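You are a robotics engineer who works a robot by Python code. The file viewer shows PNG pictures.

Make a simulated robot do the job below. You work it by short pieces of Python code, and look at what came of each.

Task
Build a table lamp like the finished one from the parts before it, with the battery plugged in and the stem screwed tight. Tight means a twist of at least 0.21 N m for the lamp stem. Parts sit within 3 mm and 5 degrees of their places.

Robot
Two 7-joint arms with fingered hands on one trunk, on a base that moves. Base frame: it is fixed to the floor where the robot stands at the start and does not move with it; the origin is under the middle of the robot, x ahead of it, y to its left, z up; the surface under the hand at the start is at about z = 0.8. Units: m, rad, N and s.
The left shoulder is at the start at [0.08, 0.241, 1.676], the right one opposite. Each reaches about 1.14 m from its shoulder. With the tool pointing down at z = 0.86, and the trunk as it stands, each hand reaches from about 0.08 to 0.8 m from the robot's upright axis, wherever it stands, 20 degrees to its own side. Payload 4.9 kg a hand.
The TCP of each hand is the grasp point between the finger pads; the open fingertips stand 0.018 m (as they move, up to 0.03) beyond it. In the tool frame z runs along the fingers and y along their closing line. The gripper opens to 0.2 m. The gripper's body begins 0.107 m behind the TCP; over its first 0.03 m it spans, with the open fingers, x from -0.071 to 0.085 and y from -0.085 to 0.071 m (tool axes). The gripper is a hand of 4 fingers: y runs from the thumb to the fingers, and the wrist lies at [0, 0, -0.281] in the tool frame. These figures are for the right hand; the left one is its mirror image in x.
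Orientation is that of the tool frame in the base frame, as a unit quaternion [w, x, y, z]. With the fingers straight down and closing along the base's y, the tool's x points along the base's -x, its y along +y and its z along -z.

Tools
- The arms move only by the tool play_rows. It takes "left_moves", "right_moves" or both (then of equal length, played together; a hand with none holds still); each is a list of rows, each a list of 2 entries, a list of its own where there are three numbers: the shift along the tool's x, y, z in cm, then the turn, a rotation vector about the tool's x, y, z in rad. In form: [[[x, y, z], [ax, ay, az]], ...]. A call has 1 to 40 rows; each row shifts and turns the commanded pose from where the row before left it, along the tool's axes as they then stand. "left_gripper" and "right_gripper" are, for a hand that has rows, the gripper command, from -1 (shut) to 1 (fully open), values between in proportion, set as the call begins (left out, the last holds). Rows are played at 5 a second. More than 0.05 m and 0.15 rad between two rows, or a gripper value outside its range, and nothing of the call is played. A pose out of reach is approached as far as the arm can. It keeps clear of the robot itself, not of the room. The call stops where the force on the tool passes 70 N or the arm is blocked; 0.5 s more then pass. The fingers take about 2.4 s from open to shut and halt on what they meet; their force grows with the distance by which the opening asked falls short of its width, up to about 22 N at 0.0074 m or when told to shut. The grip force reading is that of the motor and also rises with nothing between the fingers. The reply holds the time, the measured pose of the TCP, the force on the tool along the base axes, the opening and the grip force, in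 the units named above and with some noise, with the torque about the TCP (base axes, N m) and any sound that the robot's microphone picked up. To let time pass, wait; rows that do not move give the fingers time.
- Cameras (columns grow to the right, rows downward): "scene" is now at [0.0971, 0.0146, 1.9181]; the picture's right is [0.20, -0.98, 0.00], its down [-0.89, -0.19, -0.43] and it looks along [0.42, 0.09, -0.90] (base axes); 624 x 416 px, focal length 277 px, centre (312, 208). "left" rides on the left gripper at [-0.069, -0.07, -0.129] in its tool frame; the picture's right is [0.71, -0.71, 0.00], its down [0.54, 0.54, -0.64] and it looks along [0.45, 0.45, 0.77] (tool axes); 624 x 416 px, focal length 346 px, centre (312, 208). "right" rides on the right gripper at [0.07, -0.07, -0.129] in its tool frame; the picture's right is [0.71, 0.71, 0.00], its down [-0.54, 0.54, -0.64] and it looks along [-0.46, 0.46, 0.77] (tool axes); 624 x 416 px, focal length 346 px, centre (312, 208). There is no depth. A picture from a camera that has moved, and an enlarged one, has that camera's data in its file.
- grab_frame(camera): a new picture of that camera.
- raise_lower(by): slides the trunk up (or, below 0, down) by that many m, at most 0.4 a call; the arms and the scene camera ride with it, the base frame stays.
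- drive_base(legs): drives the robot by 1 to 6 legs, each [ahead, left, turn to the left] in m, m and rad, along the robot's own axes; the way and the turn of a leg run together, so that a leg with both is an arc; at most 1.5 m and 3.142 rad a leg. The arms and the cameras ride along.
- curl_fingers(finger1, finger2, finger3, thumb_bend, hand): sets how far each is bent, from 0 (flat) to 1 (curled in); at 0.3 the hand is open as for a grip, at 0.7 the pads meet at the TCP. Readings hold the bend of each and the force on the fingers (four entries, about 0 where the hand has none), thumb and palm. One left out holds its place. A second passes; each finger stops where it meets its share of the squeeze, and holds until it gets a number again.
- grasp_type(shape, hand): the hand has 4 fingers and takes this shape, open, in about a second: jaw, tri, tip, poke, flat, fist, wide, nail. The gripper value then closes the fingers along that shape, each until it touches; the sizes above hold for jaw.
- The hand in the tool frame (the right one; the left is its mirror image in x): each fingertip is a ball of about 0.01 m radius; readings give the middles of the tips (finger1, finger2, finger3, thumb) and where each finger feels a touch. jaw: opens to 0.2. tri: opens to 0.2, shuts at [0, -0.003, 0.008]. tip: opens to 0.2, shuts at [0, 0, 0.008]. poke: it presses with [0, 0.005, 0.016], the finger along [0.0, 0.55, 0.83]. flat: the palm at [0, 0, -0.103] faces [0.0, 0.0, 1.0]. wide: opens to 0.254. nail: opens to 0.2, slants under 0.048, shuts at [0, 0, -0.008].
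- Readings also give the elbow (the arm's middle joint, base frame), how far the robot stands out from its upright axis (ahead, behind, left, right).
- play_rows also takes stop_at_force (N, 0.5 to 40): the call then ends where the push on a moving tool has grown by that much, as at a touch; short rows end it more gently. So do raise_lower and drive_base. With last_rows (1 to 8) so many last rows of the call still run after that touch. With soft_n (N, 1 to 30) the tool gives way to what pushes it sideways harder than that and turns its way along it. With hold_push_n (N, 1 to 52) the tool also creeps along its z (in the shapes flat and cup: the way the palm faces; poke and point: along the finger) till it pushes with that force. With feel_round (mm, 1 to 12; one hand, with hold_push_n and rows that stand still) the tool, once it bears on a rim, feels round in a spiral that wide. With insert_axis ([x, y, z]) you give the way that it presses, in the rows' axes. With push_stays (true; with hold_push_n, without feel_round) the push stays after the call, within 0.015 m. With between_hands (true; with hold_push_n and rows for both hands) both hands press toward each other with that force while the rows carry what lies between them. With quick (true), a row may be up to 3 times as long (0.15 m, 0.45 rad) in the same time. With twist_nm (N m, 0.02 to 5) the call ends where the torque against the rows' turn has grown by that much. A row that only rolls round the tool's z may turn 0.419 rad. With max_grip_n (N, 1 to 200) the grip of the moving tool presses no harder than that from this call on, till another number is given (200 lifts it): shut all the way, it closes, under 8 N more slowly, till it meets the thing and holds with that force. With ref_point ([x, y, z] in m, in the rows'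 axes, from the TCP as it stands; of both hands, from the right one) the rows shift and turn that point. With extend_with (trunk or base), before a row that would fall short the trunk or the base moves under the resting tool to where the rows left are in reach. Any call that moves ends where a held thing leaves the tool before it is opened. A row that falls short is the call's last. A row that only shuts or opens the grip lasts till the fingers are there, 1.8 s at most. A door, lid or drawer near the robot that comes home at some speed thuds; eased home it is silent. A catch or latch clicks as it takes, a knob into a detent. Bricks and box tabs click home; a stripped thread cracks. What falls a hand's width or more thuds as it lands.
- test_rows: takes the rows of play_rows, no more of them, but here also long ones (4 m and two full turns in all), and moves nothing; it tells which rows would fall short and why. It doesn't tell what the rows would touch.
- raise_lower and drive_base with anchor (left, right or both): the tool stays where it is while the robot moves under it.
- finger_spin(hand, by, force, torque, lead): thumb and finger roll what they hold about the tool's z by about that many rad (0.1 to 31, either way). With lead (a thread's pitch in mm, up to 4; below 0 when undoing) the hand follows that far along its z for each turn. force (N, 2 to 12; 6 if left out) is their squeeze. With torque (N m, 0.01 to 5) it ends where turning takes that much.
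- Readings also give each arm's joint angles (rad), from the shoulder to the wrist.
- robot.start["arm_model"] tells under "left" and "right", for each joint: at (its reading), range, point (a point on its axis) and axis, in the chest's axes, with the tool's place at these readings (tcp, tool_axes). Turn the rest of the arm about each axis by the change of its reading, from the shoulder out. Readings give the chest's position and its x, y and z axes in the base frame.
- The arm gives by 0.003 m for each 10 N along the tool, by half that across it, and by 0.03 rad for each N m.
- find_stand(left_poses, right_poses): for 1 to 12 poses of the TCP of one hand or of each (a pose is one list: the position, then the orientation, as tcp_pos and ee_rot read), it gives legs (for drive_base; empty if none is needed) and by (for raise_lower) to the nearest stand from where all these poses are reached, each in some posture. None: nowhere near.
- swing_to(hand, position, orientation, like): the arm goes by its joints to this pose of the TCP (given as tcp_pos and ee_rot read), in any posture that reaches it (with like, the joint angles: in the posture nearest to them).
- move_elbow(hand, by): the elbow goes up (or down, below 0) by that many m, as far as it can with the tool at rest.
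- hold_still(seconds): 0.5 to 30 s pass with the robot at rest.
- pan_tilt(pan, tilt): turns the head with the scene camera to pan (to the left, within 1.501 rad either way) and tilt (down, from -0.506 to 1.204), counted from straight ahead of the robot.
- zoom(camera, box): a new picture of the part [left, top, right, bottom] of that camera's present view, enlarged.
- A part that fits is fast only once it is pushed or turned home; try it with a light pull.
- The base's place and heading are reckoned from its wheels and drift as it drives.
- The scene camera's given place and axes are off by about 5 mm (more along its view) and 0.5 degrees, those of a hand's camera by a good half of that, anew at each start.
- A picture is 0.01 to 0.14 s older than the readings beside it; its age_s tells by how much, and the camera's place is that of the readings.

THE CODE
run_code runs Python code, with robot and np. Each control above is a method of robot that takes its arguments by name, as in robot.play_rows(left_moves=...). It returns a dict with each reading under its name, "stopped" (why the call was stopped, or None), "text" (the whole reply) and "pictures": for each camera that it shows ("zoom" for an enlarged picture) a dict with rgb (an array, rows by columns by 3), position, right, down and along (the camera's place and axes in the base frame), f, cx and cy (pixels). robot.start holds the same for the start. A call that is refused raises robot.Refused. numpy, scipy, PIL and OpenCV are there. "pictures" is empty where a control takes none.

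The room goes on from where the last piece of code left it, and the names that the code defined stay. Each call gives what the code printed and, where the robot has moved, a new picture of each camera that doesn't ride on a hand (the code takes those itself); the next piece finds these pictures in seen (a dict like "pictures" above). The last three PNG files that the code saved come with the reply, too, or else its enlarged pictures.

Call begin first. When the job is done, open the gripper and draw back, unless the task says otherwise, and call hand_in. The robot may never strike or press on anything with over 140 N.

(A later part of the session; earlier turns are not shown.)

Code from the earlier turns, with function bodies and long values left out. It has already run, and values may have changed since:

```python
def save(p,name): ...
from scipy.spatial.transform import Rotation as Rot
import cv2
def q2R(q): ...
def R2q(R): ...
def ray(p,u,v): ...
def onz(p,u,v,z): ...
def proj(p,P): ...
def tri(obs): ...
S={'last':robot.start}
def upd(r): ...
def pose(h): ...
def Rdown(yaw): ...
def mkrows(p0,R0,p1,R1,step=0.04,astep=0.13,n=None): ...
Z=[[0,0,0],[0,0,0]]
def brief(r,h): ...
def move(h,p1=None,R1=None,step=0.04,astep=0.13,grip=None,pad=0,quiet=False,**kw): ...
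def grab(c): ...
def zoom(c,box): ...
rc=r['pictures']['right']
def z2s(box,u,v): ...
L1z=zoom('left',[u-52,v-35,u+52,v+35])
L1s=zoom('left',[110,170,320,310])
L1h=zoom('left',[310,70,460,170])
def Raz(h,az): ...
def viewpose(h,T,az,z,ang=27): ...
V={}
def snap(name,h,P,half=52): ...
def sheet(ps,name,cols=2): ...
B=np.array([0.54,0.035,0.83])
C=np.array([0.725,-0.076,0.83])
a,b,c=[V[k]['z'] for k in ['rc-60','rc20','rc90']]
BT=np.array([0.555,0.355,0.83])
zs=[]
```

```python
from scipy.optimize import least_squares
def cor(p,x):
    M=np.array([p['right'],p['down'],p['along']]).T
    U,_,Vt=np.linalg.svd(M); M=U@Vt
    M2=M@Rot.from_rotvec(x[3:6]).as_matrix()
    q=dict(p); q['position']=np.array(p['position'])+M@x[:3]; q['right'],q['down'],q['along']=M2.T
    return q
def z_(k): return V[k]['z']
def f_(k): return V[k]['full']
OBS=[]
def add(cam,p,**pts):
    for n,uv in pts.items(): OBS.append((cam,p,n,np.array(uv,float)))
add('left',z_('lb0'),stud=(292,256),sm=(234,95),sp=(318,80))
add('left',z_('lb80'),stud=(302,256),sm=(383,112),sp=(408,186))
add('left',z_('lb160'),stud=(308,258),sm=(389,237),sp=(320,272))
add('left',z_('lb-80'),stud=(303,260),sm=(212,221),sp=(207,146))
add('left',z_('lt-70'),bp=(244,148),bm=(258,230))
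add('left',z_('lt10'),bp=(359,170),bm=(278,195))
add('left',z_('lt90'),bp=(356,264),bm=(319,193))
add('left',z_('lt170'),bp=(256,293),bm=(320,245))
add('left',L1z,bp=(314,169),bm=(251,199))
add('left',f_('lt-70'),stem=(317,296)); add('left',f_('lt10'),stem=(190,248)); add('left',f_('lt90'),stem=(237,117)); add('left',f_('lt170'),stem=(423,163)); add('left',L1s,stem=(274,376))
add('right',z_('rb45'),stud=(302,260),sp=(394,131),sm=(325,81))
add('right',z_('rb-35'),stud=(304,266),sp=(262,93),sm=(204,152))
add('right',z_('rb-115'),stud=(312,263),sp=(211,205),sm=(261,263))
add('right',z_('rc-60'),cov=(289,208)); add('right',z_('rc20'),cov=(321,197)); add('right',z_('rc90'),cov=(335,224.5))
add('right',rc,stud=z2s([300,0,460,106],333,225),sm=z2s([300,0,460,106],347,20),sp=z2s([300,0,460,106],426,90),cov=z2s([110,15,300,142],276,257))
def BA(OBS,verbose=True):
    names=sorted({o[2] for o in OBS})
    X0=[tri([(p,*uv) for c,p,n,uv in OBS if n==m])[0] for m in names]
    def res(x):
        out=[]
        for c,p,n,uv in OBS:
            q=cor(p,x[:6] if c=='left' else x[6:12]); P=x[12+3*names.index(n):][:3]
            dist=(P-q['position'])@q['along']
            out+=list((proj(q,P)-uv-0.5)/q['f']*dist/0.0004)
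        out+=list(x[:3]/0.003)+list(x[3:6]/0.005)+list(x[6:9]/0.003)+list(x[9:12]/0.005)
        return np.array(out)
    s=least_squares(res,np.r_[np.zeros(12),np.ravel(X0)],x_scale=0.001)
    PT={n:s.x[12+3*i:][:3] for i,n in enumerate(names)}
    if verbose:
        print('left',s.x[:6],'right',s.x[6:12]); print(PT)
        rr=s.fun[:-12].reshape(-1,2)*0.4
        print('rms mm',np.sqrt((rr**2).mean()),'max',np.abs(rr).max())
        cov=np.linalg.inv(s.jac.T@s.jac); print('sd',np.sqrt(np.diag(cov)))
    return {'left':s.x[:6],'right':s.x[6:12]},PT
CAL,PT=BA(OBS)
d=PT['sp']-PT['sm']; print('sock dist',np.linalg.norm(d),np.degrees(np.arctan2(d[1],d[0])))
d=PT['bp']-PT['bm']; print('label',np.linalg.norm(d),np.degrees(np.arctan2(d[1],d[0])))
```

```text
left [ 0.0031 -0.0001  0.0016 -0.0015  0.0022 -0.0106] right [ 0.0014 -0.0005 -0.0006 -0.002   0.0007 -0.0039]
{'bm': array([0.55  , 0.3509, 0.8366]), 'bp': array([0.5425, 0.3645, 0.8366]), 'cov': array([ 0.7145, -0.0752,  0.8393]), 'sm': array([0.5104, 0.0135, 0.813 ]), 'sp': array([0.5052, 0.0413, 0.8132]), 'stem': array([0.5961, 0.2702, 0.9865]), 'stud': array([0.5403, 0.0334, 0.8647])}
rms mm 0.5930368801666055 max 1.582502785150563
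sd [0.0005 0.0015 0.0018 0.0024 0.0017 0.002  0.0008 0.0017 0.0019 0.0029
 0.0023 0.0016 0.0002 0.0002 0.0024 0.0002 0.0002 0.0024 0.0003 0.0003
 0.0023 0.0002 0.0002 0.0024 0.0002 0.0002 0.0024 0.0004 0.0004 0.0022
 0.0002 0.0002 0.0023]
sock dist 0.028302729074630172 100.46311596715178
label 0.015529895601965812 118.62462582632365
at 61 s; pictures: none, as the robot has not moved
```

```python
def C(p,h='left'): return cor(p,CAL[h])
# battery silhouettes -> rounded box fit
def teal(p):
    im=p['rgb'].astype(int); m=((im[...,1]-im[...,0]>12)&(im[...,2]-im[...,0]>5)&(im[...,1]-im[...,0]>0.25*im[...,1])).astype(np.uint8)
    m=cv2.morphologyEx(m,cv2.MORPH_OPEN,np.ones((3,3),np.uint8))
    cs,_=cv2.findContours(m,cv2.RETR_EXTERNAL,cv2.CHAIN_APPROX_NONE); c=max(cs,key=cv2.contourArea)
    return cv2.convexHull(c)[:,0,:].astype(float)+0.5
angs=np.linspace(0,2*np.pi,48,endpoint=False); DIRS=np.c_[np.cos(angs),np.sin(angs)]
views=[C(z_('lt%d'%a)) for a in [-70,10,90,170]]+[C(L1z)]
sup=[(teal(p)@DIRS.T).max(0) for p in views]
def boxsup(p,c,Rb,L,W,H,rr):
    cs=np.array([[sx*(L/2-rr),sy*(W/2-rr),sz*(H/2-rr)] for sx in(-1,1) for sy in(-1,1) for sz in(-1,1)])@Rb.T+c
    uv=proj(p,cs); dist=(cs-p['position'])@p['along']
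    return (uv@DIRS.T+(rr*p['f']/dist)[:,None]).max(0)
def res(x):
    return np.concatenate([boxsup(p,x[:3],Rot.from_euler('z',x[3]).as_matrix(),*x[4:])-s for p,s in zip(views,sup)])
s=least_squares(res,[0.546,0.358,0.828,2.07,0.05,0.018,0.018,0.003],x_scale=0.001,loss='soft_l1')
print(s.x,np.degrees(s.x[3]),np.sqrt((s.fun**2).mean())); BATT=s.x.copy()
r=move('left',[0.50,0.36,1.10],Rdown(np.radians(28.6-180)))
r=upd(robot.grasp_type(shape='tip',hand='left')); print(r['left_fingertips'],r['left_bend'],r['left_opening'],r['left_joint angles'])
r=move('left',grip=-0.3,pad=6); print(r['left_fingertips'],r['left_bend'],r['left_opening'])
save(grab('left'),'l.png'); save(zoom('scene',[170,130,320,230]),'z.png')
```

```text
[0.5459 0.358  0.8271 2.091  0.051  0.0177 0.0187 0.0032] 119.80717371947645 4.082508732000657
left t 67.2 pos [0.5179, 0.3577, 1.0919] q [0.0, 1.0, 0.025, 0.003] F [0.4, -0.3, 0.0] T [-0.02, 0.02, 0.01] open 0.2 grip 0.0 stopped None
[[-0.1437, 0.0001, -0.0123], [0.0004, 0.1101, 0.0081], [0.1434, 0.0002, -0.0115], [-0.0009, -0.1096, 0.0073]] [0.0, 0.3, 0.0, 0.3] 0.2 [-0.302, 1.747, 2.555, 1.991, -1.243, -0.611, 2.99]
left t 72.9 pos [0.5172, 0.356, 1.0917] q [0.0, 1.0, 0.026, 0.003] F [-0.2, -0.3, -0.7] T [0.02, 0.0, 0.01] open 0.0699 grip 0.0 stopped None
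[[-0.1431, -0.0005, -0.0093], [0.0002, 0.0439, 0.0083], [0.1454, 0.0004, -0.0133], [-0.0005, -0.0456, 0.0073]] [0.0, 0.56, 0.0, 0.56] 0.0699
at 73 s; pictures: scene, l.png, z.png
```

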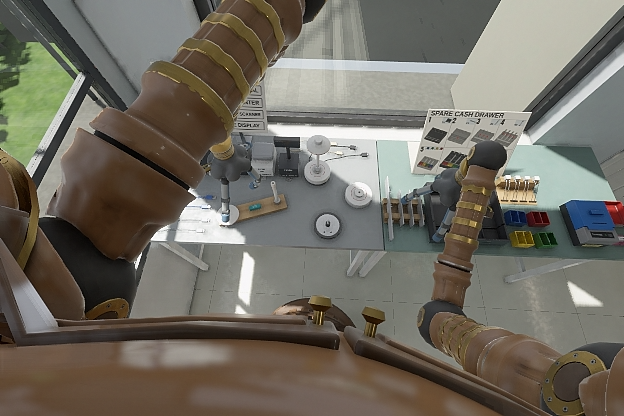

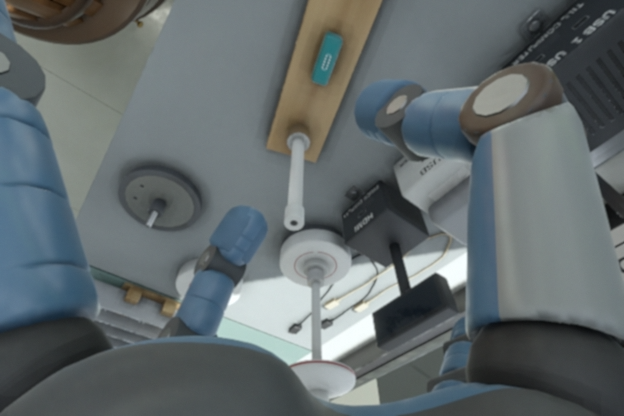

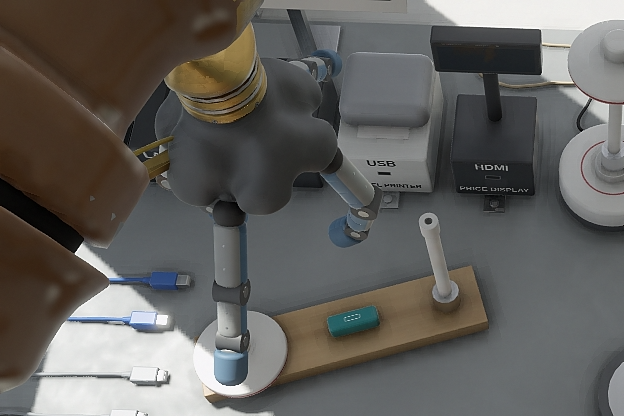

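```python
def yaw_of(R): 
    M=R@np.diag([-1.,1,-1]); return np.arctan2(M[1,0],M[0,0])
r=move('left',[0.48,0.38,1.18],None)
for y in [100,20,-60,-151.4]:
    r=move('left',[0.48,0.38,1.18],Rdown(np.radians(y))); print(r['left_joint angles'],r['left_elbow'])
_move=move
def move(h,p1=None,R1=None,**kw):
    if R1 is not None:
        p0,R0=pose(h); rv=Rot.from_matrix(R0.T@R1).as_rotvec()
        j7=S['last'][h+'_joint angles'][6]+(-rv[2] if h=='left' else rv[2])
        assert abs(j7)<2.85,('joint 7 would be',j7)
    return _move(h,p1,R1,**kw)
```

```text
left t 74.2 pos [0.4775, 0.3799, 1.1816] q [-0.001, 1.0, 0.025, 0.003] F [0.5, -0.7, -0.5] T [-0.01, -0.01, 0.0] open 0.0699 grip 0.0 stopped None
left t 77.1 pos [0.4824, 0.3809, 1.1808] q [-0.001, 0.766, -0.643, 0.001] F [0.3, 0.5, -0.1] T [-0.02, -0.02, 0.0] open 0.0699 grip 0.1 stopped None
[-0.557, 1.651, 2.189, 2.182, -1.248, -1.025, 1.625] [0.4765, 0.0329, 1.6885]
left t 79.7 pos [0.4798, 0.3818, 1.1787] q [-0.001, -0.175, 0.985, 0.002] F [-0.4, 0.2, 1.2] T [0.02, 0.01, 0.0] open 0.0699 grip 0.1 stopped None
[-0.672, 1.463, 2.061, 2.183, -1.183, -1.243, 0.319] [0.4504, -0.0081, 1.6086]
left t 82.3 pos [0.48, 0.3769, 1.1795] q [-0.001, 0.502, 0.865, -0.001] F [-0.3, 0.9, -0.5] T [-0.01, -0.01, -0.03] open 0.0699 grip 0.1 stopped None
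[-0.78, 1.243, 1.934, 2.185, -1.093, -1.484, -0.969] [0.4048, -0.0264, 1.5186]
left t 85.2 pos [0.4807, 0.3808, 1.1792] q [0.0, 0.969, 0.249, 0.001] F [-0.8, -0.1, -1.4] T [-0.01, 0.02, 0.01] open 0.0699 grip 0.1 stopped None
[-0.874, 0.951, 1.794, 2.185, -0.937, -1.756, -2.388] [0.3418, -0.0112, 1.4076]
at 85 s; pictures: scene
```

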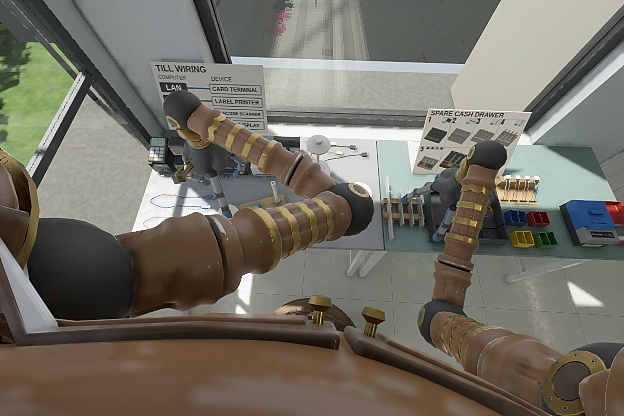

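```python
r=move('left',[0.54,0.38,1.14],None)
r=upd(robot.move_elbow(hand='left',by=-0.3)); brief(r,'left'); print(r['left_joint angles'],r['left_elbow'])
```

```text
left t 86.1 pos [0.5381, 0.3783, 1.1411] q [-0.002, 0.968, 0.251, -0.001] F [0.4, -0.1, -0.7] T [0.0, 0.01, -0.02] open 0.0699 grip 0.0 stopped None
left t 88.1 pos [0.5373, 0.3798, 1.1414] q [0.0, 0.969, 0.247, 0.003] F [-0.3, 0.5, 0.2] T [0.0, 0.0, 0.0] open 0.0699 grip 0.1 stopped None
[-0.85, 0.469, 1.435, 2.0, -0.511, -2.005, -1.876] [0.2465, 0.1126, 1.2809]
at 88 s; pictures: scene
```

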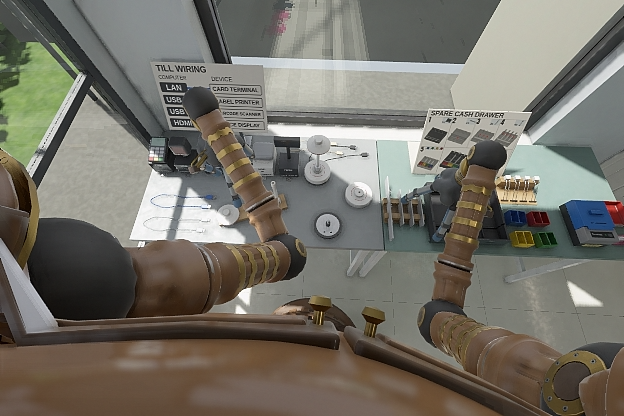

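```python
r=move('left',[0.52,0.36,1.06],None)
r=upd(robot.move_elbow(hand='left',by=-0.3)); brief(r,'left'); print(r['left_joint angles'],r['left_elbow'])
a,b,c,d=[C(f_('lt%d'%k)) for k in [-70,10,90,170]]
print('computer front-left bottom',onz(b,975-624,224,0.80),onz(b,1112-624,222,0.80),'bracket',onz(b,1046-624,214,0.80))
print('printer front',onz(b,891-624,224,0.80),onz(b,960-624,224,0.80))
print('board corner top',tri([(b,812-624,124),(c,218,443-416),(d,1018-624,436-416)]))
print('shade knob top',tri([(b,1049-624,93),(c,360,627-416),(d,855-624,615-416),(C(L1h),309,268)]))
print('stem collar top',tri([(a,316,194),(b,849-624,153),(c,265,462-416),(d,1010-624,497-416),(C(L1s),353,104)]))
def goto(h,p1=None,R1=None,tol=0.0005,it=3,**kw):
    p0,R0=pose(h); p1=p0 if p1 is None else np.array(p1,float); R1=R0 if R1 is None else R1
    r=move(h,p1,R1,quiet=True,**kw)
    for i in range(it):
        if r['stopped']: break
        p0,R0=pose(h)
        if np.linalg.norm(p0-p1)<tol and np.linalg.norm(Rot.from_matrix(R0.T@R1).as_rotvec())<0.005: break
        r=move(h,p1,R1,quiet=True,pad=1,**kw)
    p0,R0=pose(h); brief(r,h); print('   err mm',(p0-p1)*1000,'rot',Rot.from_matrix(R0@R1.T).as_rotvec())
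    return r
RB=Rdown(np.radians(29.3-180))
r=goto('left',[0.51,0.338,1.04],RB)
```

```text
left t 89.1 pos [0.5194, 0.3598, 1.0589] q [0.001, 0.969, 0.248, 0.004] F [0.2, 0.1, 0.2] T [-0.01, -0.02, 0.03] open 0.0699 grip 0.1 stopped None
left t 90.5 pos [0.5199, 0.3611, 1.0585] q [0.0, 0.969, 0.247, 0.003] F [-0.8, 0.1, -0.4] T [-0.01, 0.0, 0.0] open 0.0699 grip 0.1 stopped None
[-1.115, 0.187, 1.522, 1.922, -0.197, -1.916, -1.546] [0.1549, 0.1848, 1.2376]
computer front-left bottom [0.7118 0.4492 0.8   ] [0.6714 0.6467 0.8   ] bracket [0.6742 0.545  0.8   ]
printer front [0.7343 0.3271 0.8   ] [0.7159 0.4274 0.8   ]
board corner top (array([0.6293, 0.2428, 0.785 ]), [0.0401, 0.0298, 0.0118])
shade knob top (array([0.4886, 0.4623, 0.8454]), [0.0016, 0.0023, 0.0026, 0.0019])
stem collar top (array([0.5965, 0.2701, 0.8378]), [0.0035, 0.0018, 0.0009, 0.0004, 0.0016])
left t 93.3 pos [0.5087, 0.3386, 1.0412] q [-0.002, 0.968, 0.252, -0.002] F [0.2, 0.3, 0.4] T [-0.02, -0.01, -0.01] open 0.0699 grip 0.0 stopped None
   err mm [-1.3  0.6  1.2] rot [ 0.0029  0.0049 -0.002 ]
at 93 s; pictures: scene
```

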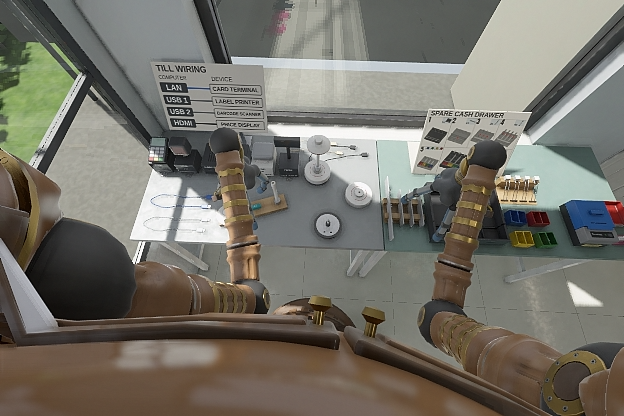

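```python
def step(h,d,rv=(0,0,0),n=1,pad=0,show=True,**kw):
    p0,R0=pose(h)
    rows=[[(R0.T@np.array(d,float)*100/n).tolist(),(R0.T@np.array(rv,float)/n).tolist()]]*n+[Z]*pad
    r=upd(getattr(robot,'play_rows')(**{h+'_moves':rows},**kw))
    p1,R1=pose(h)
    if show: print('asked',np.array(d)*1000,'got',(p1-p0)*1000,'rot',Rot.from_matrix(R1@R0.T).as_rotvec(),'pos',p1,'F',r[h+'_contact_force'],r['stopped'])
    return r
for d in [[0,0,0],[0,0,0],[0.001,0,0],[0.001,0,0],[0.001,0,0],[0,0,0],[-0.001,0,0],[-0.001,0,0],[-0.001,0,0],[0,0.001,0],[0,0.001,0],[0,-0.001,0],[0,-0.001,0],[0,0,-0.001],[0,0,-0.001],[0,0,-0.001]]:
    step('left',d,pad=2)
print(S['last']['left_joint angles'])
```

```text
asked [0 0 0] got [ 0.   0.1 -0.1] rot [0. 0. 0.] pos [0.5087 0.3387 1.0411] F [1.1, -0.6, 0.2] None
asked [0 0 0] got [ 0.  -0.1  0. ] rot [0. 0. 0.] pos [0.5087 0.3386 1.0411] F [0.3, -0.4, -0.1] None
asked [1. 0. 0.] got [ 1.8 -0.3 -0.8] rot [ 0.0024 -0.0014 -0.0019] pos [0.5105 0.3383 1.0403] F [0.5, -0.7, -0.1] None
asked [1. 0. 0.] got [2.1 2.3 0.4] rot [-0.0019 -0.0005  0.0019] pos [0.5126 0.3406 1.0407] F [-0.4, 0.5, 0.4] None
asked [1. 0. 0.] got [ 0.2 -2.1  0.8] rot [0. 0. 0.] pos [0.5128 0.3385 1.0415] F [0.2, -0.3, 0.0] None
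asked [0 0 0] got [ 0.  -0.1  0. ] rot [-0.      0.     -0.0019] pos [0.5128 0.3384 1.0415] F [0.6, -0.4, 0.2] None
asked [-1.  0.  0.] got [-1.2 -0.1 -0.7] rot [0. 0. 0.] pos [0.5116 0.3383 1.0408] F [0.0, 0.2, -0.3] None
asked [-1.  0.  0.] got [-0.1  0.2  0. ] rot [0. 0. 0.] pos [0.5115 0.3385 1.0408] F [-0.2, -0.1, -0.4] None
asked [-1.  0.  0.] got [-1.8  0.4 -1. ] rot [0. 0. 0.] pos [0.5097 0.3389 1.0398] F [0.5, 0.3, 0.3] None
asked [0. 1. 0.] got [-0.9  1.4  1.8] rot [0. 0. 0.] pos [0.5088 0.3403 1.0416] F [0.7, 0.4, -0.5] None
asked [0. 1. 0.] got [ 0.2  0.2 -0.6] rot [0. 0. 0.] pos [0.509  0.3405 1.041 ] F [-0.1, -0.7, -0.1] None
asked [ 0. -1.  0.] got [ 1.6 -1.4 -1.3] rot [0. 0. 0.] pos [0.5106 0.3391 1.0397] F [1.0, -0.4, -0.1] None
asked [ 0. -1.  0.] got [0.2 0.6 0.8] rot [0. 0. 0.] pos [0.5108 0.3397 1.0405] F [0.6, 0.0, -0.3] None
asked [ 0.  0. -1.] got [-1.1 -0.3 -1.4] rot [0. 0. 0.] pos [0.5097 0.3394 1.0391] F [-0.4, -0.4, -0.3] None
asked [ 0.  0. -1.] got [ 0.3 -2.3 -0.5] rot [0. 0. 0.] pos [0.51   0.3371 1.0386] F [0.7, 0.0, -0.2] None
asked [ 0.  0. -1.] got [-0.6  2.2 -2.3] rot [ 0.0019  0.0005 -0.    ] pos [0.5094 0.3393 1.0363] F [0.2, -0.5, 0.7] None
[-1.377, 0.178, 1.742, 1.911, -0.188, -1.874, -1.487]
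at 105 s; pictures: scene
```

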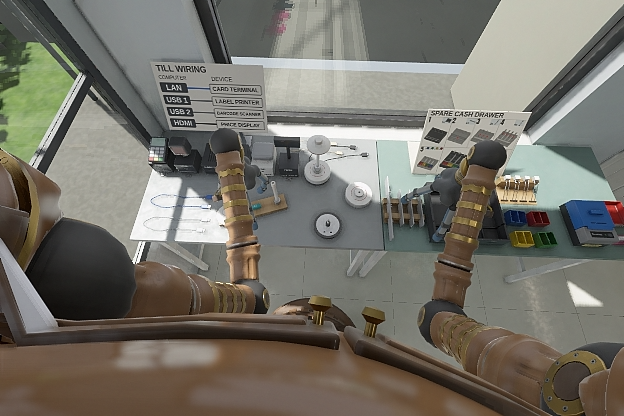

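```python
r=move('left',[0.46,0.36,1.10],RB)
r=upd(robot.swing_to(hand='left',position=[0.48,0.36,1.09],orientation=R2q(RB),like=[0.1,0.0,0.15,2.0,0,-1.95,-1.4])); brief(r,'left'); print(r['left_joint angles'],r['left_elbow'])
CMD={'left':(np.array([0.48,0.36,1.09]),RB.copy()),'right':pose('right')}
def play(h,rows,grip=None,**kw):
    a={h+'_moves':rows}
    if grip is not None: a[h+'_gripper']=float(grip)
    r=upd(robot.play_rows(**a,**kw))
    p,R=CMD[h]
    for s,w in rows:
        p=p+R@np.array(s)/100; R=R@Rot.from_rotvec(w).as_matrix()
    CMD[h]=(p,R)
    if r['stopped'] or any(k in kw for k in('hold_push_n','soft_n','ref_point')): CMD[h]=pose(h)
    return r
def mv(h,p1=None,R1=None,step=0.04,astep=0.13,grip=None,pad=0,quiet=False,**kw):
    p0,R0=CMD[h]
    p1=p0 if p1 is None else np.array(p1,float); R1=R0 if R1 is None else R1
    rv=Rot.from_matrix(R0.T@R1).as_rotvec()
    j7=S['last'][h+'_joint angles'][6]+(-rv[2] if h=='left' else rv[2])
    assert abs(j7)<2.9,('joint 7 would be',j7)
    rows=mkrows(p0,R0,p1,R1,step,astep)+[Z]*pad
    while rows:
        r=play(h,rows[:40],grip,**kw); rows=rows[40:]
        if r['stopped']: break
    if not quiet:
        brief(r,h); p,R=pose(h); print('   err mm',np.round((p-p1)*1000,1),'rot',Rot.from_matrix(R@R1.T).as_rotvec())
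    return r
def settle(h,p1,tol=0.0005,ztol=0.001,it=12):
    # re-aim until the measured TCP is near p1
    p1=np.array(p1,float); errs=[]
    for i in range(it):
        p,R=pose(h); e=p-p1
        if np.linalg.norm(e[:2])<tol and abs(e[2])<ztol: break
        errs.append(p-CMD[h][0]); bias=np.sum(errs,0)/(len(errs)+1.0)
        tgt=p1-bias
        if np.linalg.norm(tgt-CMD[h][0])<0.0002: tgt=tgt+np.array([0,0,0.0003*(-1)**i])
        r=mv(h,tgt,quiet=True,pad=1)
        if r['stopped']: print('stopped',r['stopped']); break
    p,R=pose(h); print('settled in',i,'err mm',np.round((p-p1)*1000,1),'rot',Rot.from_matrix(R@CMD[h][1].T).as_rotvec(),'F',S['last'][h+'_contact_force'])
def G(w): return w/0.1-1
ub=np.array([np.cos(np.radians(119.3)),np.sin(np.radians(119.3)),0]); nb=np.array([ub[1],-ub[0],0])
BC=np.array([0.5461,0.3579,0.8366])
r=mv('left',BC-0.045*nb+[0,0,0.20],grip=G(0.062))
r=mv('left',BC-0.045*nb+[0,0,0.07],step=0.02,stop_at_force=5)
print(r['left_fingertips'])
L=grab('left'); save(L,'l.png'); save(zoom('scene',[200,150,320,230]),'z.png')
```

```text
left t 106.2 pos [0.4597, 0.3585, 1.1032] q [0.003, 0.967, 0.255, 0.002] F [-0.2, -0.1, 0.5] T [0.01, 0.0, 0.03] open 0.0699 grip 0.1 stopped None
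left t 111.0 pos [0.4807, 0.3593, 1.089] q [0.002, 0.968, 0.25, -0.001] F [0.3, -0.6, 0.3] T [-0.01, 0.0, -0.01] open 0.0699 grip 0.0 stopped None
[-1.477, -0.668, 1.272, 2.063, 0.651, -1.78, -0.627] [0.0936, 0.5113, 1.3178]
left t 111.8 pos [0.5054, 0.3338, 1.0351] q [0.001, 0.968, 0.25, -0.002] F [0.5, 0.1, 0.1] T [-0.03, 0.01, 0.01] open 0.0609 grip 0.0 stopped None
   err mm [-1.5 -2.1 -1.5] rot [-0.0029  0.0034 -0.0059]
left t 117.3 pos [0.507, 0.3345, 0.9081] q [0.002, 0.968, 0.25, -0.001] F [0.3, 0.1, -0.3] T [-0.01, 0.01, 0.01] open 0.0616 grip 0.0 stopped None
   err mm [ 0.1 -1.4  1.5] rot [-0.0044  0.0009 -0.0059]
[[-0.145, -0.0001, -0.0124], [0.0003, 0.0393, 0.0076], [0.1459, 0.0001, -0.0131], [-0.0004, -0.0404, 0.0088]]
at 117 s; pictures: scene, l.png, z.png
```

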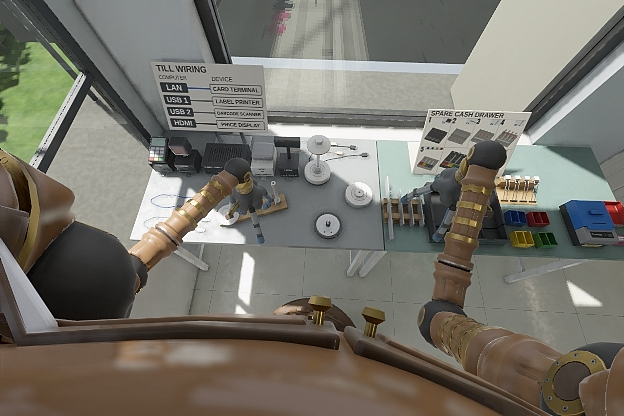

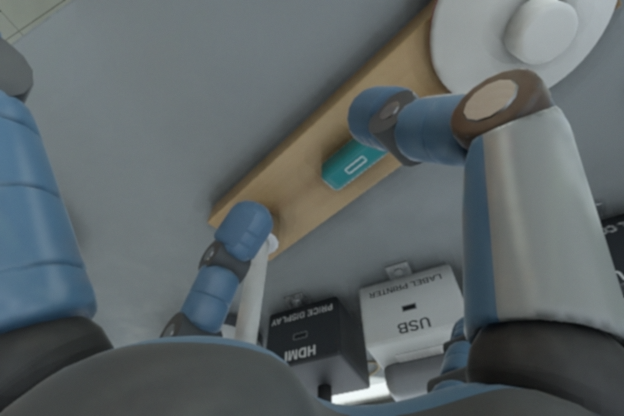

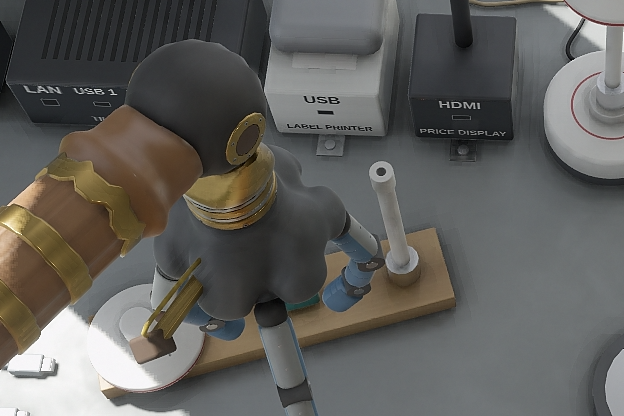

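```python
r=mv('left',BC-0.045*nb+[0,0,0.04],grip=G(0.015),step=0.01,pad=5)
r=mv('left',BC+[0,0,0.035],step=0.01,stop_at_force=3)
print(r['left_fingertips'])
save(zoom('scene',[225,160,305,213]),'z.png')
r=mv('left',BC+[0,0,0.008],step=0.0015,stop_at_force=1.5)
print(r['text'])
save(grab('left'),'l.png')
```

```text
left t 119.5 pos [0.5065, 0.3348, 0.876] q [0.002, 0.968, 0.25, -0.001] F [-0.7, -0.4, -0.8] T [-0.02, -0.02, 0.01] open 0.0146 grip 0.0 stopped None
   err mm [-0.4 -1.1 -0.6] rot [-0.0044  0.0009 -0.0059]
left t 121.7 pos [0.5466, 0.3581, 0.8717] q [0.001, 0.967, 0.254, -0.002] F [0.6, 0.7, -1.1] T [-0.03, 0.01, 0.03] open 0.0147 grip 0.0 stopped None
   err mm [0.5 0.2 0.1] rot [-0.0029  0.0034  0.0023]
[[-0.1451, -0.0001, -0.0132], [0.0003, 0.0164, 0.0083], [0.146, -0.0009, -0.0128], [0.0001, -0.0163, 0.0085]]
left t 124.3 pos [0.5455, 0.3586, 0.8584] q [0.001, 0.967, 0.254, -0.002] F [0.0, -0.9, 0.3] T [-0.02, 0.04, 0.01] open 0.015 grip 0.1 stopped stopped in row 10 (left hand): the force on the tool changed by as much as was asked; the commanded pose now lies on the row's line, as far along as the tool got
   err mm [-0.6  0.7 13.8] rot [-0.0029  0.0034  0.0023]
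time_s: 124.3
left_tcp_pos: [0.5455, 0.3586, 0.8584]
left_ee_rot: [0.001, 0.967, 0.254, -0.002]
left_contact_force: [0.0, -0.9, 0.3]
left_ft_torque: [-0.02, 0.04, 0.01]
left_opening: 0.015
left_gripper_force: 0.1
left_shape: tip
left_bend: [0.0, 0.67, 0.0, 0.67]
left_finger forces: [0.0, 0.4, 0.0, 0.0, 0.1, 0.1]
left_fingertips: [[-0.1451, -0.0001, -0.0132], [0.0003, 0.0164, 0.0083], [0.146, -0.0009, -0.0128], [0.0001, -0.0163, 0.0085]]
left_touch: [-, [0.0042, 0.0148, 0.0202], -, -]
left_joint angles: [-1.775, -0.527, 1.368, 1.375, 0.539, -1.299, -0.777]
left_elbow: [0.1648, 0.4471, 1.2838]
right_tcp_pos: [0.5818, -0.3218, 1.0811]
right_ee_rot: [-0.002, -0.001, 1.0, 0.0]
right_contact_force: [0.6, 0.0, -0.1]
right_ft_torque: [0.03, 0.02, -0.02]
right_opening: 0.2
right_gripper_force: 0.1
right_shape: jaw
right_bend: [0.3, 0.3, 0.3, 0.3]
right_finger forces: [0.0, 0.1, 0.0, 0.0, 0.2, 0.1]
right_fingertips: [[0.1085, -0.0011, 0.0077], [-0.0008, 0.1095, 0.0074], [-0.1089, -0.0004, 0.0084], [0.0001, -0.1096, 0.0083]]
right_joint angles: [0.459, 0.159, -0.332, 1.82, 0.056, -1.97, -1.682]
right_elbow: [0.187, -0.2764, 1.241]
left joints allow a turn about the tool's z of: [2.269, -4.014]
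trunk travel left (down, up): [-0.694, 0.146]
robot x, y, heading: [0.0014, -0.001, 0.003]
stands out: [0.701, 0.3, 0.533, 0.443]
chest position: [0.0053, 0.001, 1.6766]
chest axes: [[1.0, 0.0, -0.0032], [0.0, 1.0, -0.0006], [0.0032, 0.0006, 1.0]]
head pan, tilt: [0.206, 1.126]
stopped in row 10 (left hand): the force on the tool changed by as much as was asked; the commanded pose now lies on the row's line, as far along as the tool got
at 124 s; pictures: scene, z.png, l.png
```

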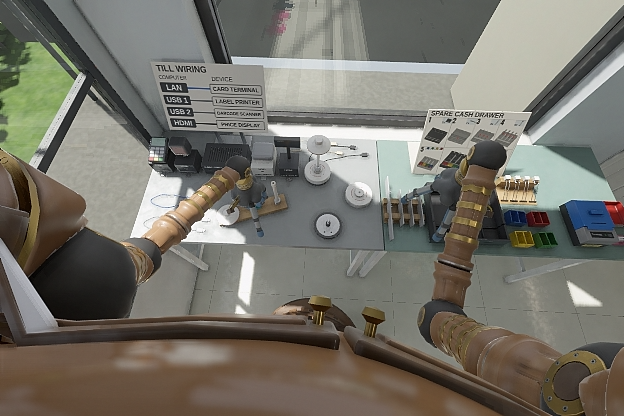

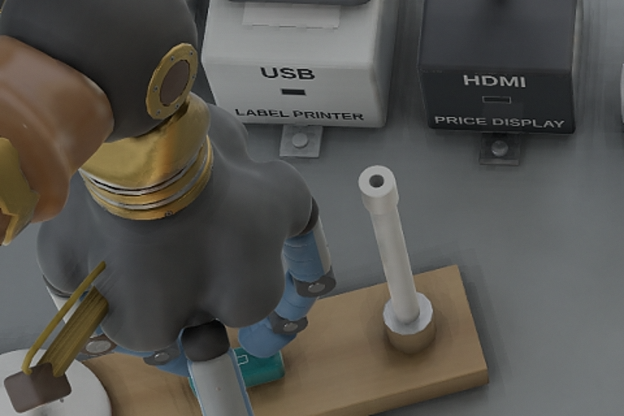

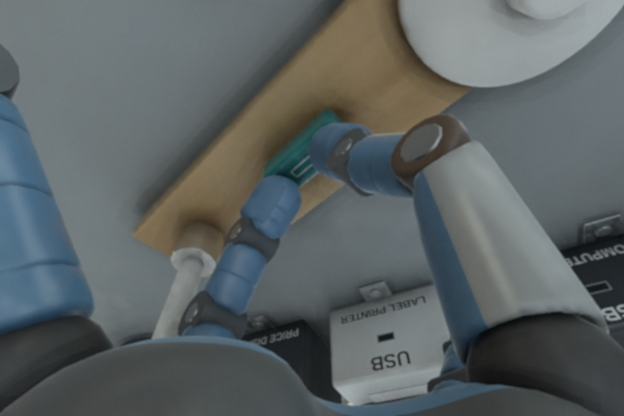

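```python
BC=np.array([0.5461,0.3579,0.838])
r=mv('left',BC+[0,0,0.028],RB,step=0.005)
r=mv('left',grip=G(0.045),pad=4)
r=mv('left',grip=G(0.063),pad=4)
print(r['left_fingertips'],r['left_finger forces'])
save(zoom('scene',[225,160,305,213]),'z.png'); L=grab('left'); save(L,'l.png')
```

```text
left t 125.1 pos [0.5469, 0.3568, 0.8674] q [0.001, 0.967, 0.254, -0.002] F [0.0, -0.5, 0.6] T [0.01, 0.0, -0.04] open 0.015 grip 0.1 stopped None
   err mm [ 0.8 -1.1  1.4] rot [-0.0029  0.0034  0.0023]
left t 126.6 pos [0.547, 0.3567, 0.8673] q [0.001, 0.967, 0.254, -0.002] F [-0.2, -0.3, -0.1] T [0.03, 0.01, -0.03] open 0.045 grip 0.0 stopped None
   err mm [ 0.9 -1.2  1.3] rot [-0.0029  0.0034  0.0023]
left t 128.2 pos [0.547, 0.3567, 0.8673] q [0.001, 0.967, 0.254, -0.002] F [-1.0, 0.2, -0.5] T [0.0, -0.03, 0.0] open 0.0626 grip 0.0 stopped None
   err mm [ 0.9 -1.2  1.3] rot [-0.0029  0.0034  0.0023]
[[-0.1451, -0.0001, -0.0132], [-0.0006, 0.0406, 0.009], [0.146, -0.0009, -0.0128], [0.0002, -0.041, 0.0078]] [0.0, 0.0, 0.1, 0.0, 0.0, 0.0]
at 128 s; pictures: scene, z.png, l.png
```

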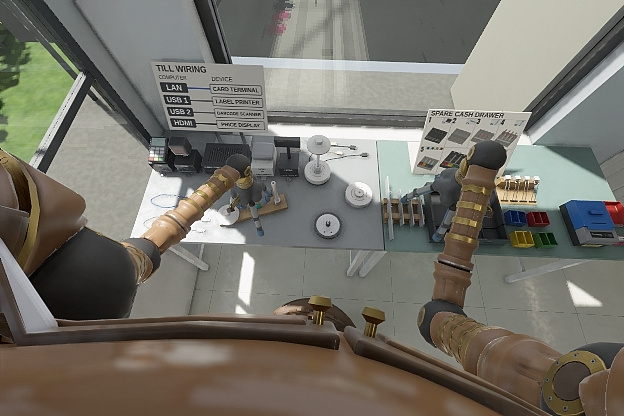

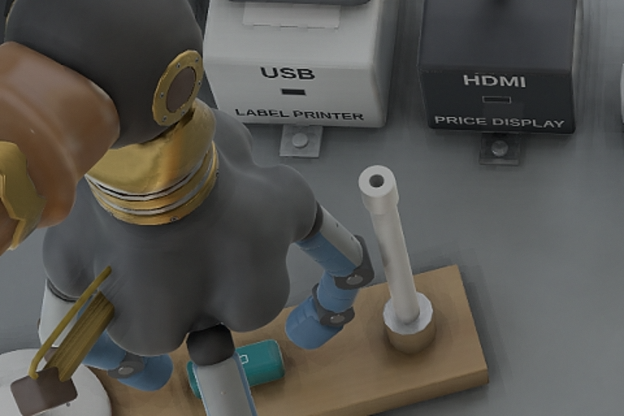

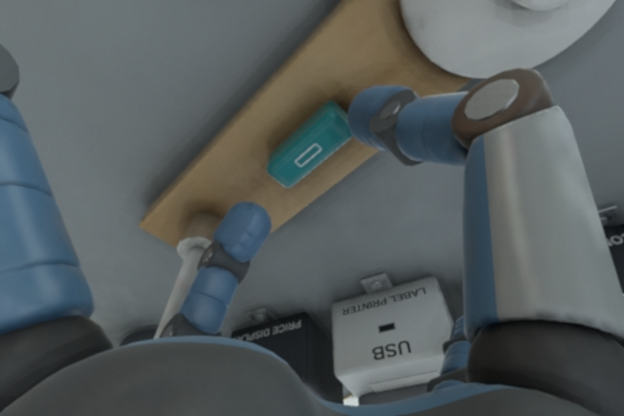

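```python
def label(p,show=None):
    im=p['rgb'].astype(float); h=teal(p); m=np.zeros(im.shape[:2],np.uint8); cv2.fillConvexPoly(m,h.astype(np.int32),1)
    m=cv2.erode(m,np.ones((15,15),np.uint8))
    w=(im[...,0]>0.5*(np.median(im[...,0][m>0])+im[...,0][m>0].max()))&(m>0)
    n,lab,st,ce=cv2.connectedComponentsWithStats(w.astype(np.uint8)); k=1+np.argmax(st[1:,4])
    vv,uu=np.nonzero(lab==k); return uu+0.5,vv+0.5
def label3d(p,z):
    uu,vv=label(p); q=C(p); P=np.array([onz(q,u,v,z) for u,v in zip(uu,vv)])
    (cx,cy),(w,h),a=cv2.minAreaRect((P[:,:2]*1e4).astype(np.float32))
    if w<h: w,h,a=h,w,a+90
    return np.array([cx,cy])/1e4,w/1e4,h/1e4,a%180
Lz=zoom('left',[250,105,370,185]); save(Lz,'z1.png'); print(label3d(Lz,0.838),label3d(Lz,0.8366))
for a in [-70,10,90,170]: print(label3d(z_('lt%d'%a),0.8375))
r=mv('left',BC+[0,0,0.012],step=0.003,stop_at_force=3)
settle('left',BC+[0,0,0.010],tol=0.0008)
r=mv('left',CMD['left'][0]-[0,0,0.012],step=0.001,stop_at_force=1.5)
print(r['left_touch'] if 'left_touch' in r else None, r['left_finger forces'])
save(grab('left'),'l.png')
```

```text
(array([0.5471, 0.3761]), 0.019858541870117187, 0.002931523323059082, 111.71071434020996) (array([0.5479, 0.376 ]), 0.020036961364746093, 0.0029578805923461916, 111.7106704711914)
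(array([0.5457, 0.3583]), 0.016187153625488282, 0.005240717315673828, 119.48825263977051)
(array([0.5467, 0.3577]), 0.016182949829101564, 0.005293451309204102, 119.6877326965332)
(array([0.5473, 0.3563]), 0.016119134521484373, 0.005264418029785156, 119.40589141845703)
(array([0.5459, 0.358 ]), 0.016256564331054688, 0.005311643218994141, 119.6085376739502)
left t 129.8 pos [0.5463, 0.3562, 0.85] q [-0.002, 0.968, 0.251, 0.001] F [0.4, -0.3, 0.6] T [0.01, -0.01, 0.0] open 0.0626 grip 0.0 stopped None
   err mm [ 0.2 -1.7  0. ] rot [ 0.0044 -0.0009 -0.004 ]
settled in 4 err mm [-0.6 -0.4  0.4] rot [ 0.0044 -0.0009 -0.004 ] F [0.5, 1.0, 0.4]
left t 135.0 pos [0.5465, 0.3592, 0.8394] q [-0.002, 0.968, 0.251, 0.001] F [-0.1, -0.1, 0.1] T [0.02, -0.01, 0.02] open 0.063 grip 0.1 stopped stopped in row 12 (left hand): the force on the tool changed by as much as was asked; the commanded pose now lies on the row's line, as far along as the tool got
   err mm [ 0.3 -0.2  3.2] rot [ 0.0044 -0.0009 -0.004 ]
None [0.0, 0.1, 0.0, 0.0, 0.1, 0.1]
at 135 s; pictures: scene, z1.png, l.png
```

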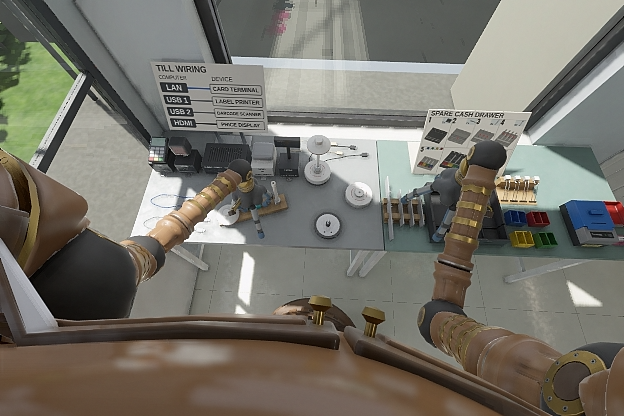

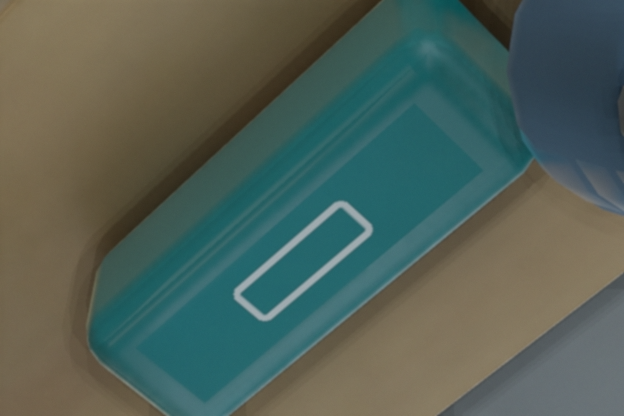

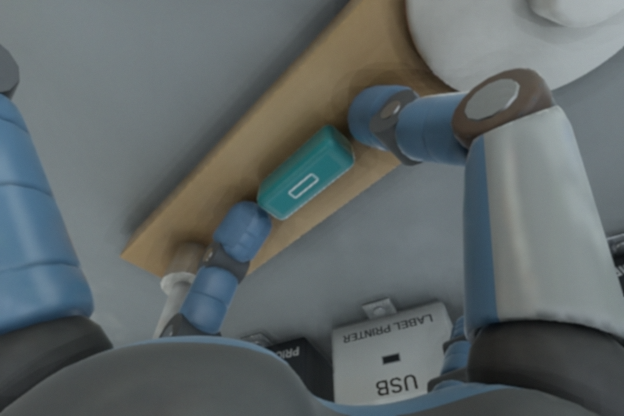

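```python
def label(p):
    im=p['rgb'].astype(float); h=teal(p); m=np.zeros(im.shape[:2],np.uint8); cv2.fillConvexPoly(m,h.astype(np.int32),1)
    m=cv2.erode(m,np.ones((25,25),np.uint8))
    w=(im[...,0]>0.5*(np.median(im[...,0][m>0])+im[...,0][m>0].max()))&(m>0)&(im[...,0]>0.7*im[...,1])
    n,lab,st,ce=cv2.connectedComponentsWithStats(w.astype(np.uint8)); k=1+np.argmax(st[1:,4])
    vv,uu=np.nonzero(lab==k); return uu+0.5,vv+0.5
print(label3d(Lz,0.838))
r=upd(robot.hold_still(seconds=0.5)); brief(r,'left')
Lz2=zoom('left',[220,115,385,225]); save(Lz2,'z1.png'); print(label3d(Lz2,0.838))
```

```text
(array([0.5459, 0.3582]), 0.01596668701171875, 0.0051276809692382816, 119.5622615814209)
left t 135.5 pos [0.5465, 0.3592, 0.8395] q [-0.002, 0.968, 0.251, 0.001] F [-0.1, 0.2, -0.6] T [0.02, 0.03, -0.02] open 0.063 grip 0.1 stopped None
(array([0.5443, 0.3593]), 0.015904080200195313, 0.005125475311279297, 119.7303524017334)
at 136 s; pictures: scene, z1.png
```

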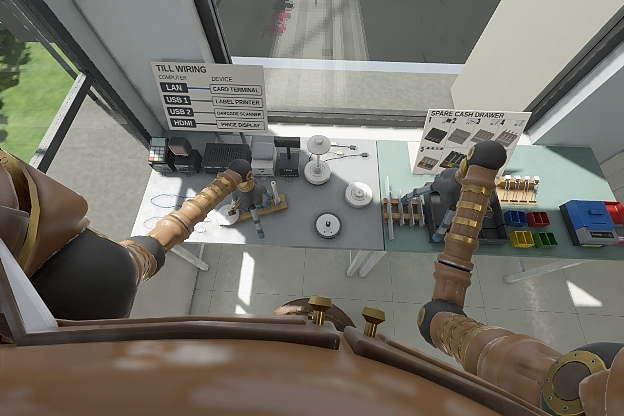

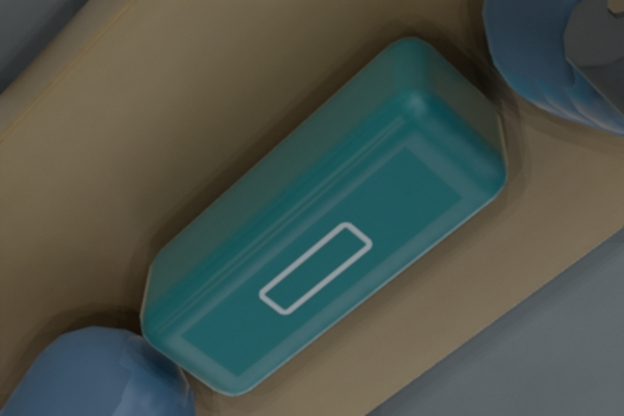

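```python
def labelpts(p,z=0.838):
    c,w,h,a=label3d(p,z); u=np.array([np.cos(np.radians(a)),np.sin(np.radians(a))]); q=C(p)
    return dict(bp=proj(q,np.r_[c+u*w/2,z])-0.5,bm=proj(q,np.r_[c-u*w/2,z])-0.5)
OBS=[o for o in OBS if o[2] not in('bp','bm')]
for p in [z_('lt%d'%a) for a in [-70,10,90,170]]+[L1z,Lz,Lz2]: add('left',p,**labelpts(p))
ZK={'bp':0.838,'bm':0.838}
def BA(OBS,verbose=True):
    names=sorted({o[2] for o in OBS})
    X0=[tri([(p,*uv) for c,p,n,uv in OBS if n==m])[0] for m in names]
    def res(x):
        out=[]
        for c,p,n,uv in OBS:
            q=cor(p,x[:6] if c=='left' else x[6:12]); P=x[12+3*names.index(n):][:3]
            dist=(P-q['position'])@q['along']
            out+=list((proj(q,P)-uv-0.5)/q['f']*dist/(0.0002+0.001*dist))
        out+=list(x[:3]/0.003)+list(x[3:6]/0.005)+list(x[6:9]/0.003)+list(x[9:12]/0.005)
        out+=[(x[12+3*names.index(n)+2]-z)/0.0007 for n,z in ZK.items()]
        return np.array(out)
    s=least_squares(res,np.r_[np.zeros(12),np.ravel(X0)],x_scale=0.001)
    PT={n:s.x[12+3*i:][:3] for i,n in enumerate(names)}
    if verbose:
        print('left',s.x[:6],'right',s.x[6:12]); print(PT)
        rr=s.fun[:2*len(OBS)].reshape(-1,2)
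        print('rms',np.sqrt((rr**2).mean()),'max',np.abs(rr).max())
    return {'left':s.x[:6],'right':s.x[6:12]},PT
CAL,PT=BA(OBS)
for p in [z_('lt%d'%a) for a in [-70,10,90,170]]+[L1z,Lz,Lz2]: print(label3d(p,0.838))
```

```text
left [ 0.0023  0.0016 -0.0016 -0.0006  0.0049 -0.0106] right [ 0.0012  0.0004 -0.0019 -0.0019  0.0012 -0.0036]
{'bm': array([0.5504, 0.3507, 0.8379]), 'bp': array([0.5423, 0.3649, 0.8379]), 'cov': array([ 0.7146, -0.0752,  0.8405]), 'sm': array([0.5102, 0.0133, 0.8143]), 'sp': array([0.5051, 0.0413, 0.8144]), 'stem': array([0.5965, 0.2698, 0.9887]), 'stud': array([0.5403, 0.0334, 0.8662])}
rms 1.1468352082133642 max 2.9988265772146683
(array([0.5458, 0.358 ]), 0.016317607116699218, 0.005282593536376953, 119.59292602539062)
(array([0.547 , 0.3579]), 0.016311767578125, 0.005336991882324219, 119.73129653930664)
(array([0.547 , 0.3567]), 0.016254823303222657, 0.005305087280273437, 119.50436019897461)
(array([0.5454, 0.358 ]), 0.01637764129638672, 0.005356385803222656, 119.6626148223877)
(array([0.5457, 0.3579]), 0.016378656005859374, 0.0054026611328125, 119.67270278930664)
(array([0.547 , 0.3575]), 0.016297039794921874, 0.005240367126464844, 119.61405944824219)
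(array([0.5457, 0.3583]), 0.01630258331298828, 0.005262383651733399, 119.77378273010254)
at 136 s; pictures: none, as the robot has not moved
```

```python
RB=Rdown(np.radians(29.65-180))
r=mv('left',[0.5463,0.3578,0.8410],RB)
settle('left',[0.5463,0.3578,0.8405],tol=0.0006,ztol=0.0008)
r=mv('left',grip=-1,pad=8,max_grip_n=14)
print(r['left_fingertips'],r['left_finger forces'],r.get('left_touch'))
print([l for l in r['text'].split('\n') if 'touch' in l or 'sound' in l])
Lg=zoom('left',[220,115,385,225]); save(Lg,'z1.png'); print(label3d(Lg,0.838)); GR_batt=pose('left')
```

```text
left t 136.1 pos [0.5464, 0.357, 0.8415] q [-0.001, 0.967, 0.255, 0.0] F [0.5, 0.6, 0.2] T [-0.01, 0.01, 0.0] open 0.063 grip 0.0 stopped None
   err mm [ 0.1 -0.8  0.5] rot [ 0.0019  0.0005 -0.0018]
settled in 1 err mm [ 0.5  0.  -0.1] rot [ 0.0019  0.0005 -0.0018] F [0.1, 0.6, -0.1]
left t 138.9 pos [0.5467, 0.3577, 0.8403] q [-0.001, 0.967, 0.255, 0.0] F [-0.5, 0.0, -0.5] T [-0.01, -0.01, -0.01] open 0.0484 grip 14.2 stopped None
   err mm [ 0.4 -0.5  0.1] rot [ 0.0019  0.0005 -0.0018]
[[-0.1153, 0.0003, 0.006], [0.0004, 0.0326, 0.0081], [0.1157, 0.0004, 0.0064], [-0.0001, -0.0321, 0.0083]] [0.1, 12.7, 0.0, 0.0, 12.7, 0.0] [None, [-0.0001, 0.0263, 0.0079], None, [0.0004, -0.0257, 0.0086]]
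['left_touch: [-, [-0.0001, 0.0263, 0.0079], -, [0.0004, -0.0257, 0.0086]]']
(array([0.5473, 0.3567]), 0.016371099853515626, 0.00528878288269043, 119.54421043395996)
at 139 s; pictures: scene, z1.png
```

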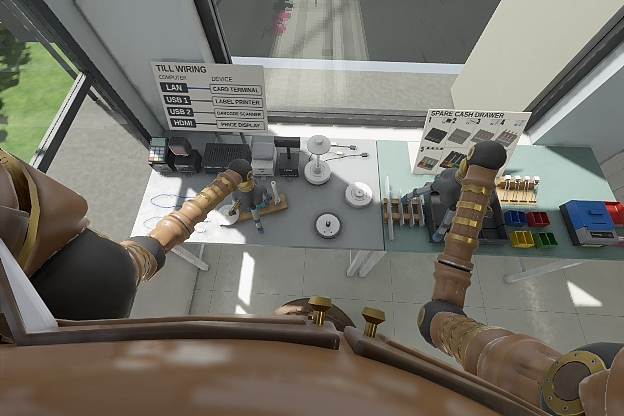

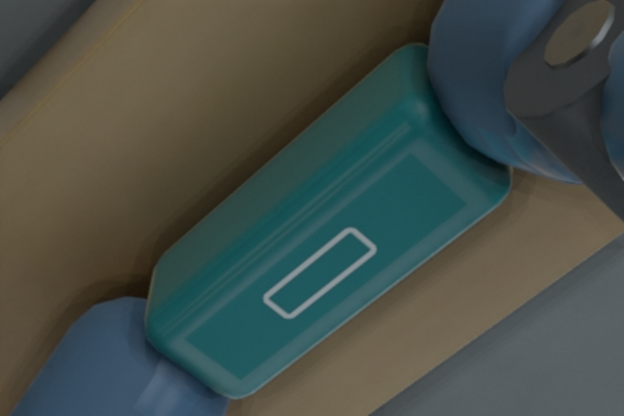

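```python
p=CMD['left'][0].copy()
r=mv('left',p+[0,0,0.025],step=0.003,stop_at_force=10)
print(r['left_fingertips'],r['left_finger forces'],r.get('left_touch'))
Lg2=zoom('left',[220,115,385,225]); save(Lg2,'z1.png')
if not r['stopped']:
    r=mv('left',p+[0,0,0.035]-0.05*nb,step=0.01)
    r=mv('left',p+[0,0,0.22]-0.06*nb,step=0.03)
    save(zoom('scene',[212,175,302,235]),'z2.png')
    save(grab('left'),'l.png')
```

```text
left t 140.9 pos [0.5472, 0.3559, 0.8589] q [-0.001, 0.967, 0.255, 0.0] F [1.1, -1.8, 0.6] T [-0.04, -0.02, 0.05] open 0.0361 grip 14.1 stopped stopped in row 8 (left hand): the held thing left the tool; the commanded pose is now the measured one
   err mm [ 1.  -2.3 -6.3] rot [ 0.0019  0.0005 -0.0018]
[[-0.1153, 0.0003, 0.006], [-0.0009, 0.0156, 0.0009], [0.1157, 0.0004, 0.0064], [0.0, -0.0162, 0.002]] [0.0, 2.6, 0.0, 0.0, 0.1, 0.0] [None, [0.0, 0.0111, 0.0113], None, None]
at 141 s; pictures: scene, z1.png
```

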